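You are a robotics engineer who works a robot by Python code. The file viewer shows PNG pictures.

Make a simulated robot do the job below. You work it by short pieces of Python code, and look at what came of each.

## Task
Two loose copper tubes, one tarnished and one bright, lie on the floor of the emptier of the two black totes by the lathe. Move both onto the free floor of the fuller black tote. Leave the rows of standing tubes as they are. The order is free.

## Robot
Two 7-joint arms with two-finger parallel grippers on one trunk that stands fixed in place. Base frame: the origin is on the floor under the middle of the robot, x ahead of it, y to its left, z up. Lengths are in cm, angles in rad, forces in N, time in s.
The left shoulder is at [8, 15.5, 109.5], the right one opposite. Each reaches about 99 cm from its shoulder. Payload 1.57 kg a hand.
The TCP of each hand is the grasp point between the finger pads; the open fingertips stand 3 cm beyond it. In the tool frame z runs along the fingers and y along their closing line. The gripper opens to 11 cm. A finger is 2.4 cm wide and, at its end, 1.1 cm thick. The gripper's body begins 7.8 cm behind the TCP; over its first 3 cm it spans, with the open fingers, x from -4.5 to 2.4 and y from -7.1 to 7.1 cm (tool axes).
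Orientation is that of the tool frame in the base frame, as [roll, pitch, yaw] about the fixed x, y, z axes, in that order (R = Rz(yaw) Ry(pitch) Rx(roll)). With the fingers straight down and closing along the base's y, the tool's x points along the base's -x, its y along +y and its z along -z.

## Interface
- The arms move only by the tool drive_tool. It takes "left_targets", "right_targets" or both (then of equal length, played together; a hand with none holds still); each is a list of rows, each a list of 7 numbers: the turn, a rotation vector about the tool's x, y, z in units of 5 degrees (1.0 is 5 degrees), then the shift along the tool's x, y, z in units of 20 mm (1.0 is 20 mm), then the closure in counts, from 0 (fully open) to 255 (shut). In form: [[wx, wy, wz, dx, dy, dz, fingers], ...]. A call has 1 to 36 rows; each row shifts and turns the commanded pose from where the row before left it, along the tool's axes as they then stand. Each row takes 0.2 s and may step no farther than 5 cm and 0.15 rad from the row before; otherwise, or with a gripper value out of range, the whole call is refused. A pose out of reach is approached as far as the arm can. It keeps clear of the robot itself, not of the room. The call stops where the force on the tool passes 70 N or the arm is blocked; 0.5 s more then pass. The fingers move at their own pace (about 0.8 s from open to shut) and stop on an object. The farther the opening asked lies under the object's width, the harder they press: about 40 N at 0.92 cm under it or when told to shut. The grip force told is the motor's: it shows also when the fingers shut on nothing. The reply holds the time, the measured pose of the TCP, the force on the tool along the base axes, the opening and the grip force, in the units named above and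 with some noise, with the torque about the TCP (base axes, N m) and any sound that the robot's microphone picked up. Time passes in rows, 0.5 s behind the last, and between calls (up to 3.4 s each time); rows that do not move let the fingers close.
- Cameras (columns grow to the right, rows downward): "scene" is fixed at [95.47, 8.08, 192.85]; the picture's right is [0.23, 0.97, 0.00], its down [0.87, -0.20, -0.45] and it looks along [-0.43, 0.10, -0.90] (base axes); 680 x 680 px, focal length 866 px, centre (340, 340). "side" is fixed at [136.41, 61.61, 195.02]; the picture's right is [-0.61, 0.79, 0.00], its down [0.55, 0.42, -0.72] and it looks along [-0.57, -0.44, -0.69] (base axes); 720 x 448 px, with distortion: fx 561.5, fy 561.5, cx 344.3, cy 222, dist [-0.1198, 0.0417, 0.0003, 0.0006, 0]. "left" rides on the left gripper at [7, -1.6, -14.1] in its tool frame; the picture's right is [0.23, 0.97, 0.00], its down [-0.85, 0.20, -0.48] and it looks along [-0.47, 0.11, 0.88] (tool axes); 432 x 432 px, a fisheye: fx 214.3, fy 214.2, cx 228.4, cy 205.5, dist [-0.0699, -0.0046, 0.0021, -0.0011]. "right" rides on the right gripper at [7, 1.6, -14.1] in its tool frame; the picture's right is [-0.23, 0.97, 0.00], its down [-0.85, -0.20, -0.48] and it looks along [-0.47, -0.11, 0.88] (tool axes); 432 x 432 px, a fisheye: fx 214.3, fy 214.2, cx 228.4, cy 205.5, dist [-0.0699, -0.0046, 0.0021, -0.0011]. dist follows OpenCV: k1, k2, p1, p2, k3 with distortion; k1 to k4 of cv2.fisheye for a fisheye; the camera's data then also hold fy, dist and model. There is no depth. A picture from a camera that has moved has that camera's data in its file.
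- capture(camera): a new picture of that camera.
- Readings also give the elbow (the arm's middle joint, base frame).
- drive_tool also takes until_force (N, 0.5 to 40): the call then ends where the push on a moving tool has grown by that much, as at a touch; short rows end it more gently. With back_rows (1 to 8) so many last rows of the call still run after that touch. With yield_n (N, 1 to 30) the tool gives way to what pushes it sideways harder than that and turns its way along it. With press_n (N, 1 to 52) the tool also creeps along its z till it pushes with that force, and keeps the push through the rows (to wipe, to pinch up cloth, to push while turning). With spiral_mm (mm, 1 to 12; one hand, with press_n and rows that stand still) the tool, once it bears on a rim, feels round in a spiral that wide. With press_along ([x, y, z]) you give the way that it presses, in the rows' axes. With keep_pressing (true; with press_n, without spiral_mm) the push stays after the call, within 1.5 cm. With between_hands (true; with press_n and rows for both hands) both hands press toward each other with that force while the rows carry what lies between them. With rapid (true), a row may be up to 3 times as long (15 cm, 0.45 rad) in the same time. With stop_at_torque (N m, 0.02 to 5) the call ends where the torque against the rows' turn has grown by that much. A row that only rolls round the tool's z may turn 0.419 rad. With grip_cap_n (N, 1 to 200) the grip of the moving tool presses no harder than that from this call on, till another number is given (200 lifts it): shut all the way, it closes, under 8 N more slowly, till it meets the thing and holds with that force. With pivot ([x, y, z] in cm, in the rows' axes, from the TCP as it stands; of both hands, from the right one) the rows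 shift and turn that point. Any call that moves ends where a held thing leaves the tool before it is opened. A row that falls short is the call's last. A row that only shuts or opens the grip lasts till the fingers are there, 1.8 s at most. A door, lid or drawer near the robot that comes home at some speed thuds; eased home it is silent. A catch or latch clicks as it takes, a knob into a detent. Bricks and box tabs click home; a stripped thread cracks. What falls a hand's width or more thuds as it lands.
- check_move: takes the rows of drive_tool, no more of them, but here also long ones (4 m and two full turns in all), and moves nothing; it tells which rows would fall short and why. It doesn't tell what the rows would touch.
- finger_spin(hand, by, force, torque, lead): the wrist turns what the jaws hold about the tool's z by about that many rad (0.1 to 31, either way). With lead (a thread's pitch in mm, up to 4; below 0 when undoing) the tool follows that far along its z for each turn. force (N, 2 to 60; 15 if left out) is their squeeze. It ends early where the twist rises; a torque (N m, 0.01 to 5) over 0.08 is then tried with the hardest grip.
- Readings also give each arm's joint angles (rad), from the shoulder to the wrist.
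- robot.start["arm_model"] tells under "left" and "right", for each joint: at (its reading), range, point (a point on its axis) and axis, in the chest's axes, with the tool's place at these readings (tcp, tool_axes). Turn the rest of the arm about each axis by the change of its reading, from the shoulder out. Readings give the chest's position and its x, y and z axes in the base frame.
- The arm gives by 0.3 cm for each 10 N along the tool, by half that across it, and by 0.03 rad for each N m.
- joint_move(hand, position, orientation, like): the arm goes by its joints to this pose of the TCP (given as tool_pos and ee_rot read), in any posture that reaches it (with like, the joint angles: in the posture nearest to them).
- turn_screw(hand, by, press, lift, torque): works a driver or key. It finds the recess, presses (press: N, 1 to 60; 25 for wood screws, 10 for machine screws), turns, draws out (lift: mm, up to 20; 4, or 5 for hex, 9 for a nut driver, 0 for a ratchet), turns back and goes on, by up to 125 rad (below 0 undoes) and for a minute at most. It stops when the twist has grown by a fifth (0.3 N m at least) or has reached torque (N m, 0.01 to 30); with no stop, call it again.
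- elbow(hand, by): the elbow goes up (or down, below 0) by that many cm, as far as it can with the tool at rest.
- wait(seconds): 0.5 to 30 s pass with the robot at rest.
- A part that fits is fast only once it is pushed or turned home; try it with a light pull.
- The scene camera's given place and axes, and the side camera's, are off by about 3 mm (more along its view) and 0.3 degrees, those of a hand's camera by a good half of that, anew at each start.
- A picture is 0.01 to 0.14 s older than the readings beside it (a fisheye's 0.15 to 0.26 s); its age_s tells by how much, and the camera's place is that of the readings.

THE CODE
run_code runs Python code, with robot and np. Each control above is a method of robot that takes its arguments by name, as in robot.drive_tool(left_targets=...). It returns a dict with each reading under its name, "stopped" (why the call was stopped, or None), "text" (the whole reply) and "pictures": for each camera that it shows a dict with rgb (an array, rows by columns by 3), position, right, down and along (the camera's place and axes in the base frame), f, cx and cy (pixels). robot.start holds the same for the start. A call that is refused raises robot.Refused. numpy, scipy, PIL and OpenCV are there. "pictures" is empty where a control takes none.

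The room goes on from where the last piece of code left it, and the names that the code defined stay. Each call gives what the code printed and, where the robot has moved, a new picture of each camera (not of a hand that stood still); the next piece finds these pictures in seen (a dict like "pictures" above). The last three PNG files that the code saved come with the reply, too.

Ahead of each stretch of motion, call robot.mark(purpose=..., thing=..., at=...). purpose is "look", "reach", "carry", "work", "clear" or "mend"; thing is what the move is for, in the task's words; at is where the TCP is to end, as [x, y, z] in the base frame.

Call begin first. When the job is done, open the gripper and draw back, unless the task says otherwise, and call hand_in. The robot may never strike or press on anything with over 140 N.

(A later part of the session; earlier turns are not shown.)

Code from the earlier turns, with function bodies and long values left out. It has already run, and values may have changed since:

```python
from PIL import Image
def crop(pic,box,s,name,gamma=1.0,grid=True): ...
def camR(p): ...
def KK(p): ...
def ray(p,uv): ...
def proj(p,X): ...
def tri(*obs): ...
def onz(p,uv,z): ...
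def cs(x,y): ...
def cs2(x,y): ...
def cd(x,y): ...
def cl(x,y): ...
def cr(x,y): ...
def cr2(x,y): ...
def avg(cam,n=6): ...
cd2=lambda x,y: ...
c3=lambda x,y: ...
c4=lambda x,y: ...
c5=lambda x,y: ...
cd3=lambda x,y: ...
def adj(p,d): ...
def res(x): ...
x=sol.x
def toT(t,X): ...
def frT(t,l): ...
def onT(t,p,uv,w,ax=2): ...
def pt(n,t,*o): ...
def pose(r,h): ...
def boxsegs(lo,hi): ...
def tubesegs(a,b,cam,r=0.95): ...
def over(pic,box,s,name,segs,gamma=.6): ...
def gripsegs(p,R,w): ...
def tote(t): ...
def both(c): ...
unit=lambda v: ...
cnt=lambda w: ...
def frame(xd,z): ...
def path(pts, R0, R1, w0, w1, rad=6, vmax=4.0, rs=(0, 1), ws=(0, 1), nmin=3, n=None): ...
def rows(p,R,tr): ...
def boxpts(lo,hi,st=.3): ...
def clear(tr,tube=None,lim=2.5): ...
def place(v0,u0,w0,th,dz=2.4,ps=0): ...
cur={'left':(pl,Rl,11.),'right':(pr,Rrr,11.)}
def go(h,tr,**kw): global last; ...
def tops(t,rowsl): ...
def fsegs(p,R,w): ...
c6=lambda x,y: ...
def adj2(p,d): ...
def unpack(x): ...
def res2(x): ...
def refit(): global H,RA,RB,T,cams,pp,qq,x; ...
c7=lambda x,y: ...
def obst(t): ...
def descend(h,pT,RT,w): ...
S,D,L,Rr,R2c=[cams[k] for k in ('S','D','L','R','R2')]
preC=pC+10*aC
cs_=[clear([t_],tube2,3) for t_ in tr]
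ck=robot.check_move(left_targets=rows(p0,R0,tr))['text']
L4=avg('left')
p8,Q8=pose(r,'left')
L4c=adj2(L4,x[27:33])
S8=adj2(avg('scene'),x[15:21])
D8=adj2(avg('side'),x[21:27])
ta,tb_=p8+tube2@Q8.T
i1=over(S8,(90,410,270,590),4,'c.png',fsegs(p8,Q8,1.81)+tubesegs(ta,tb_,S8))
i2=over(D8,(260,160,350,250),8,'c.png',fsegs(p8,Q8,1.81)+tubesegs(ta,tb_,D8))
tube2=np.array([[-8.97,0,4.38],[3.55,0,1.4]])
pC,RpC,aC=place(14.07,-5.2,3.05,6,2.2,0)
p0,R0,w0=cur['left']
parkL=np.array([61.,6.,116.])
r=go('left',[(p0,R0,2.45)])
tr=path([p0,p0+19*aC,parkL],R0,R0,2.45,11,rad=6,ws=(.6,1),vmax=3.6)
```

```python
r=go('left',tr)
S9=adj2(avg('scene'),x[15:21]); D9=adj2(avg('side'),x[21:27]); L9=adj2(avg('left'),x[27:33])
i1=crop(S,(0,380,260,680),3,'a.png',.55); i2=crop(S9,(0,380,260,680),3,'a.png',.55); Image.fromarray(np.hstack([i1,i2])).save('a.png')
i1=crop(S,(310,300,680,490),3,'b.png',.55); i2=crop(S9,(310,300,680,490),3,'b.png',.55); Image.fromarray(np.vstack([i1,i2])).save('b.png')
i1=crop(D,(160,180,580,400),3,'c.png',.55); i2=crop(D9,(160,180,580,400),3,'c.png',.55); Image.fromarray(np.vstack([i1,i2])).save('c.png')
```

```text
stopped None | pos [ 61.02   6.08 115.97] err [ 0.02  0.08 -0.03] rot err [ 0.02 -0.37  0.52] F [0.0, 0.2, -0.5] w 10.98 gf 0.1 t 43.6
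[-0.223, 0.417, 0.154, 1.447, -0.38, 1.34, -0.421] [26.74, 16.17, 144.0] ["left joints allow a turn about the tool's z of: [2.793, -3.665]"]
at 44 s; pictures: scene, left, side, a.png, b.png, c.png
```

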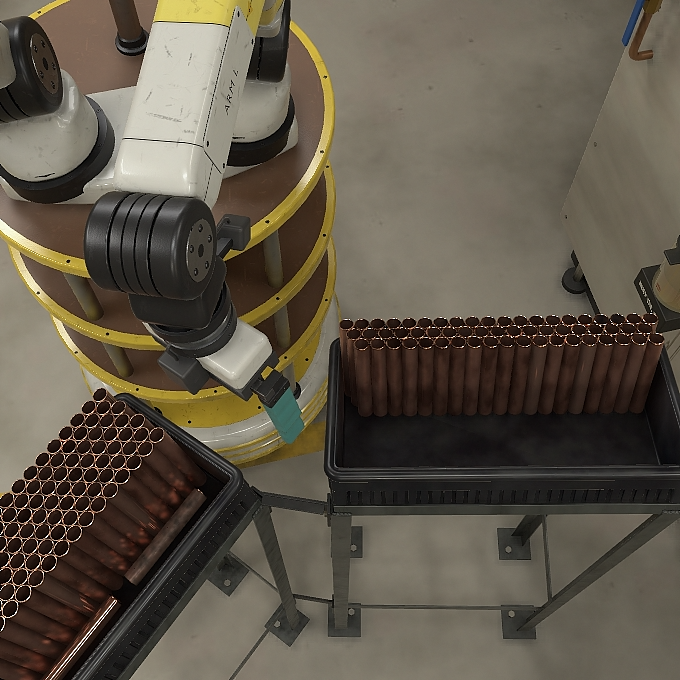

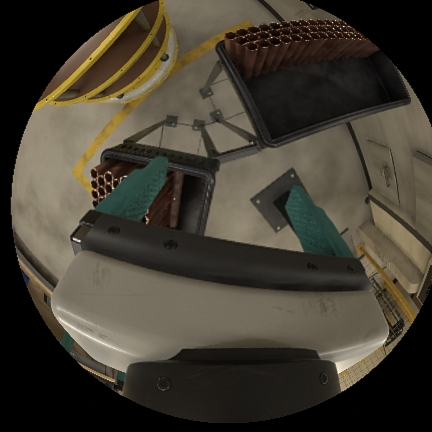

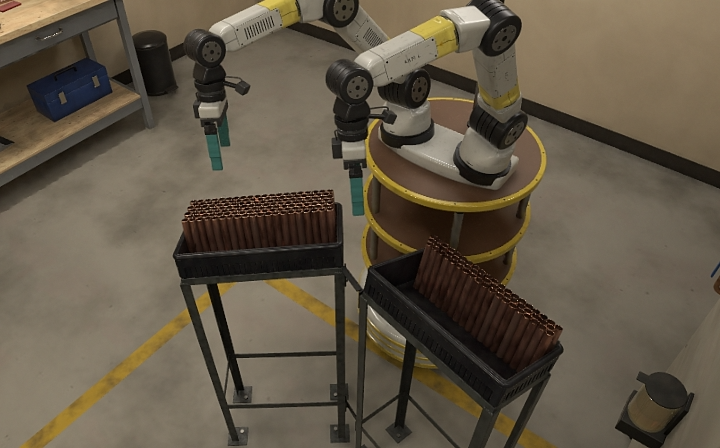

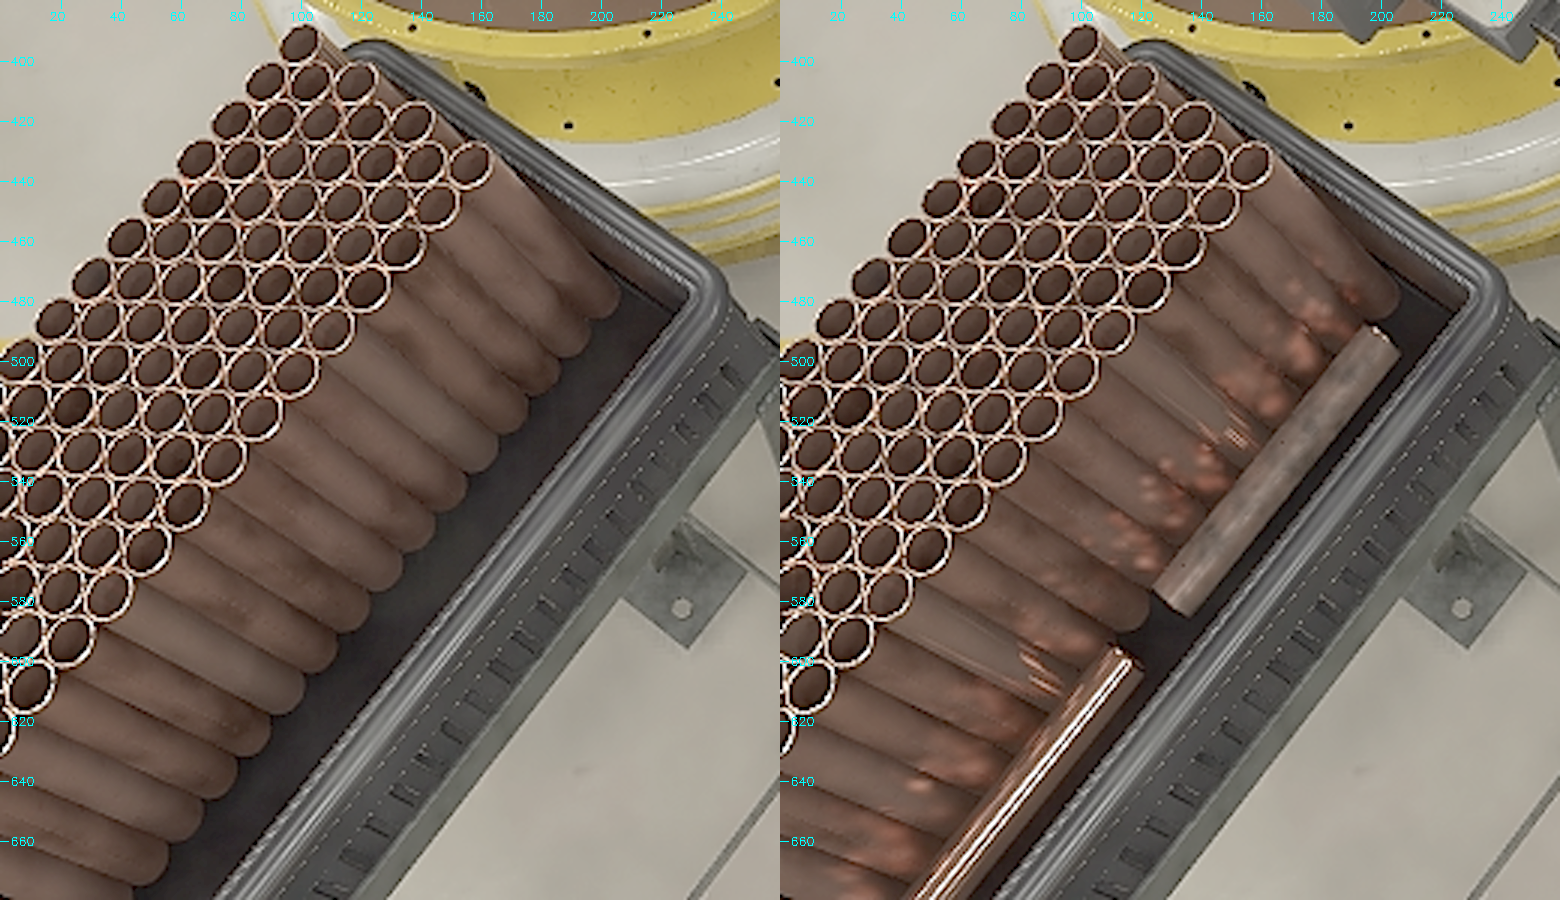

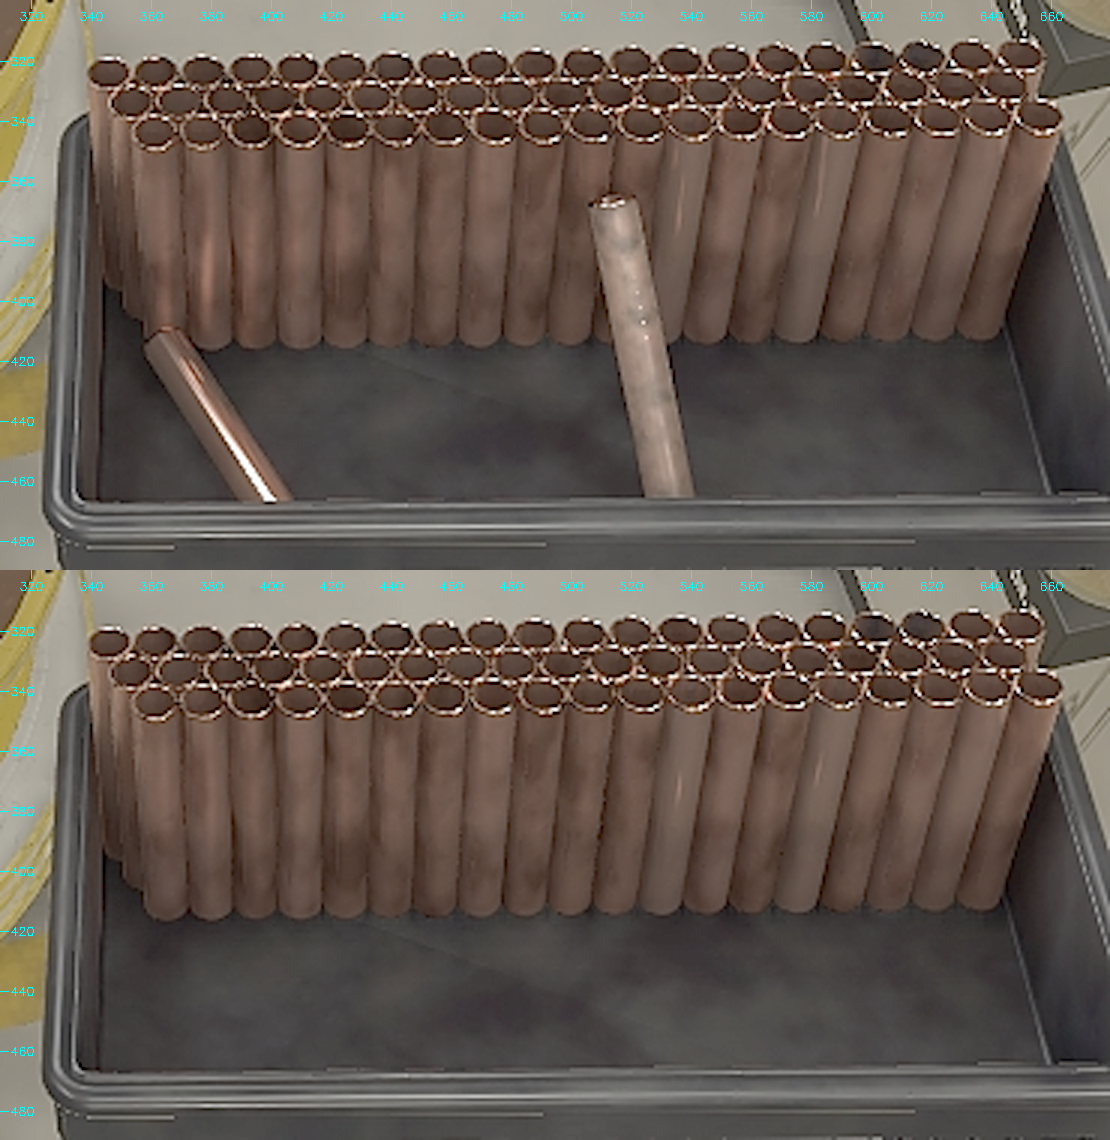

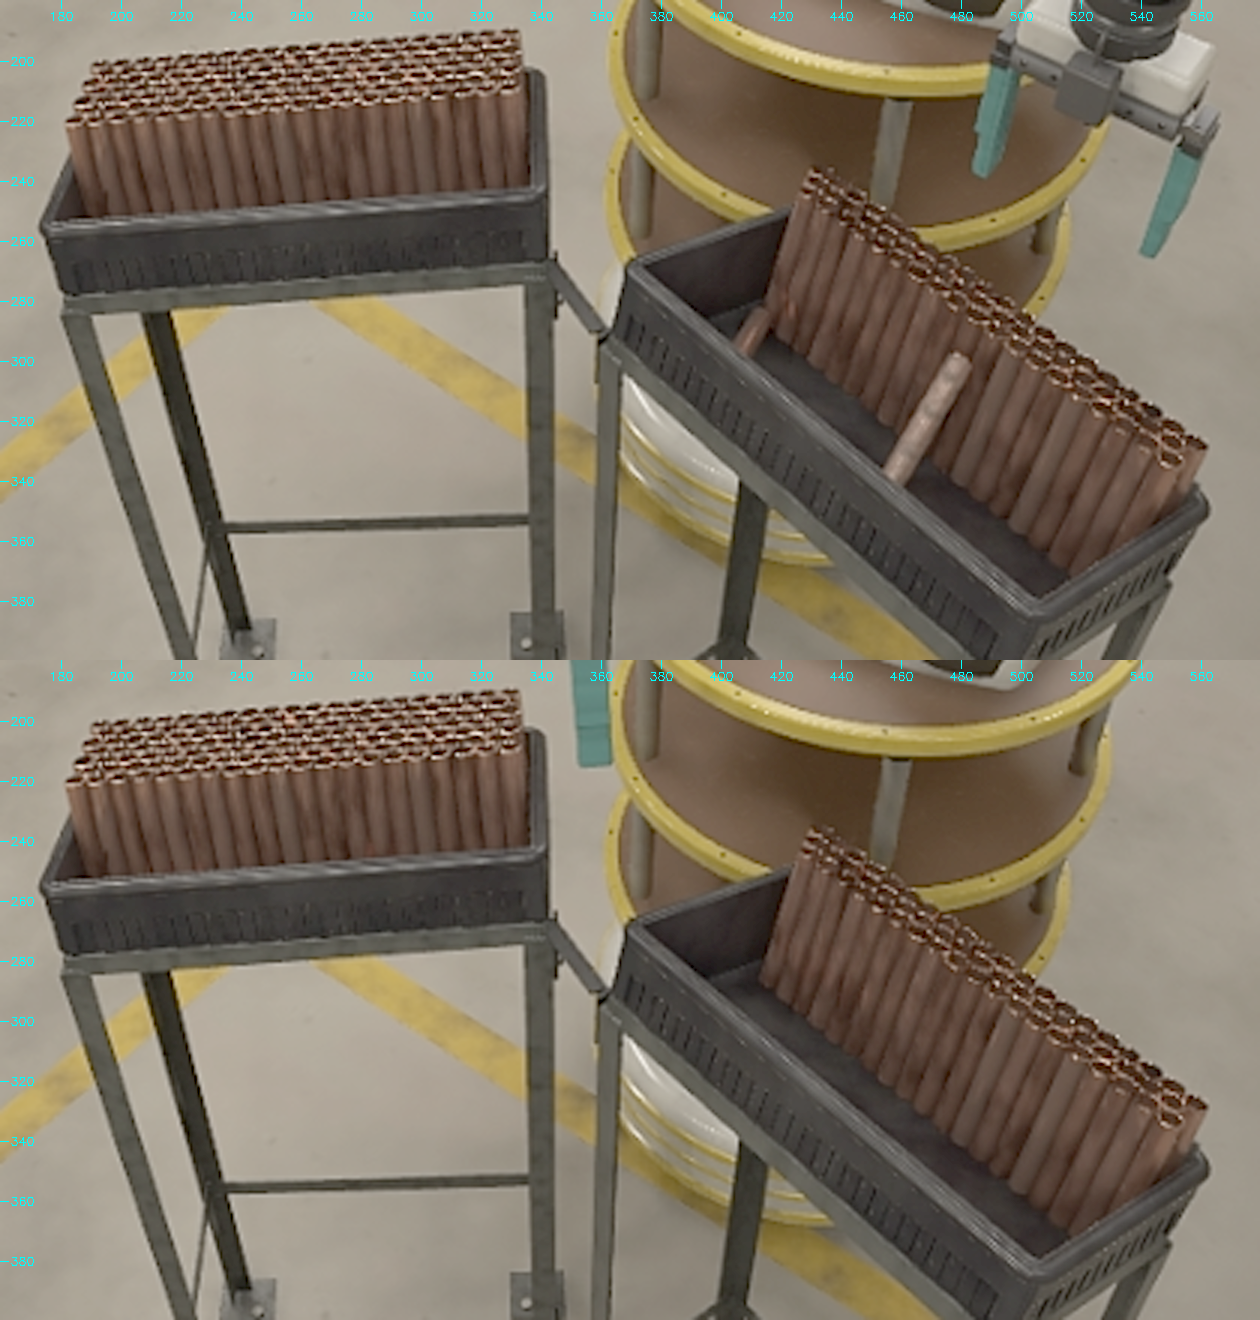

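Request:
hand_in()

```text
Handed in.
```

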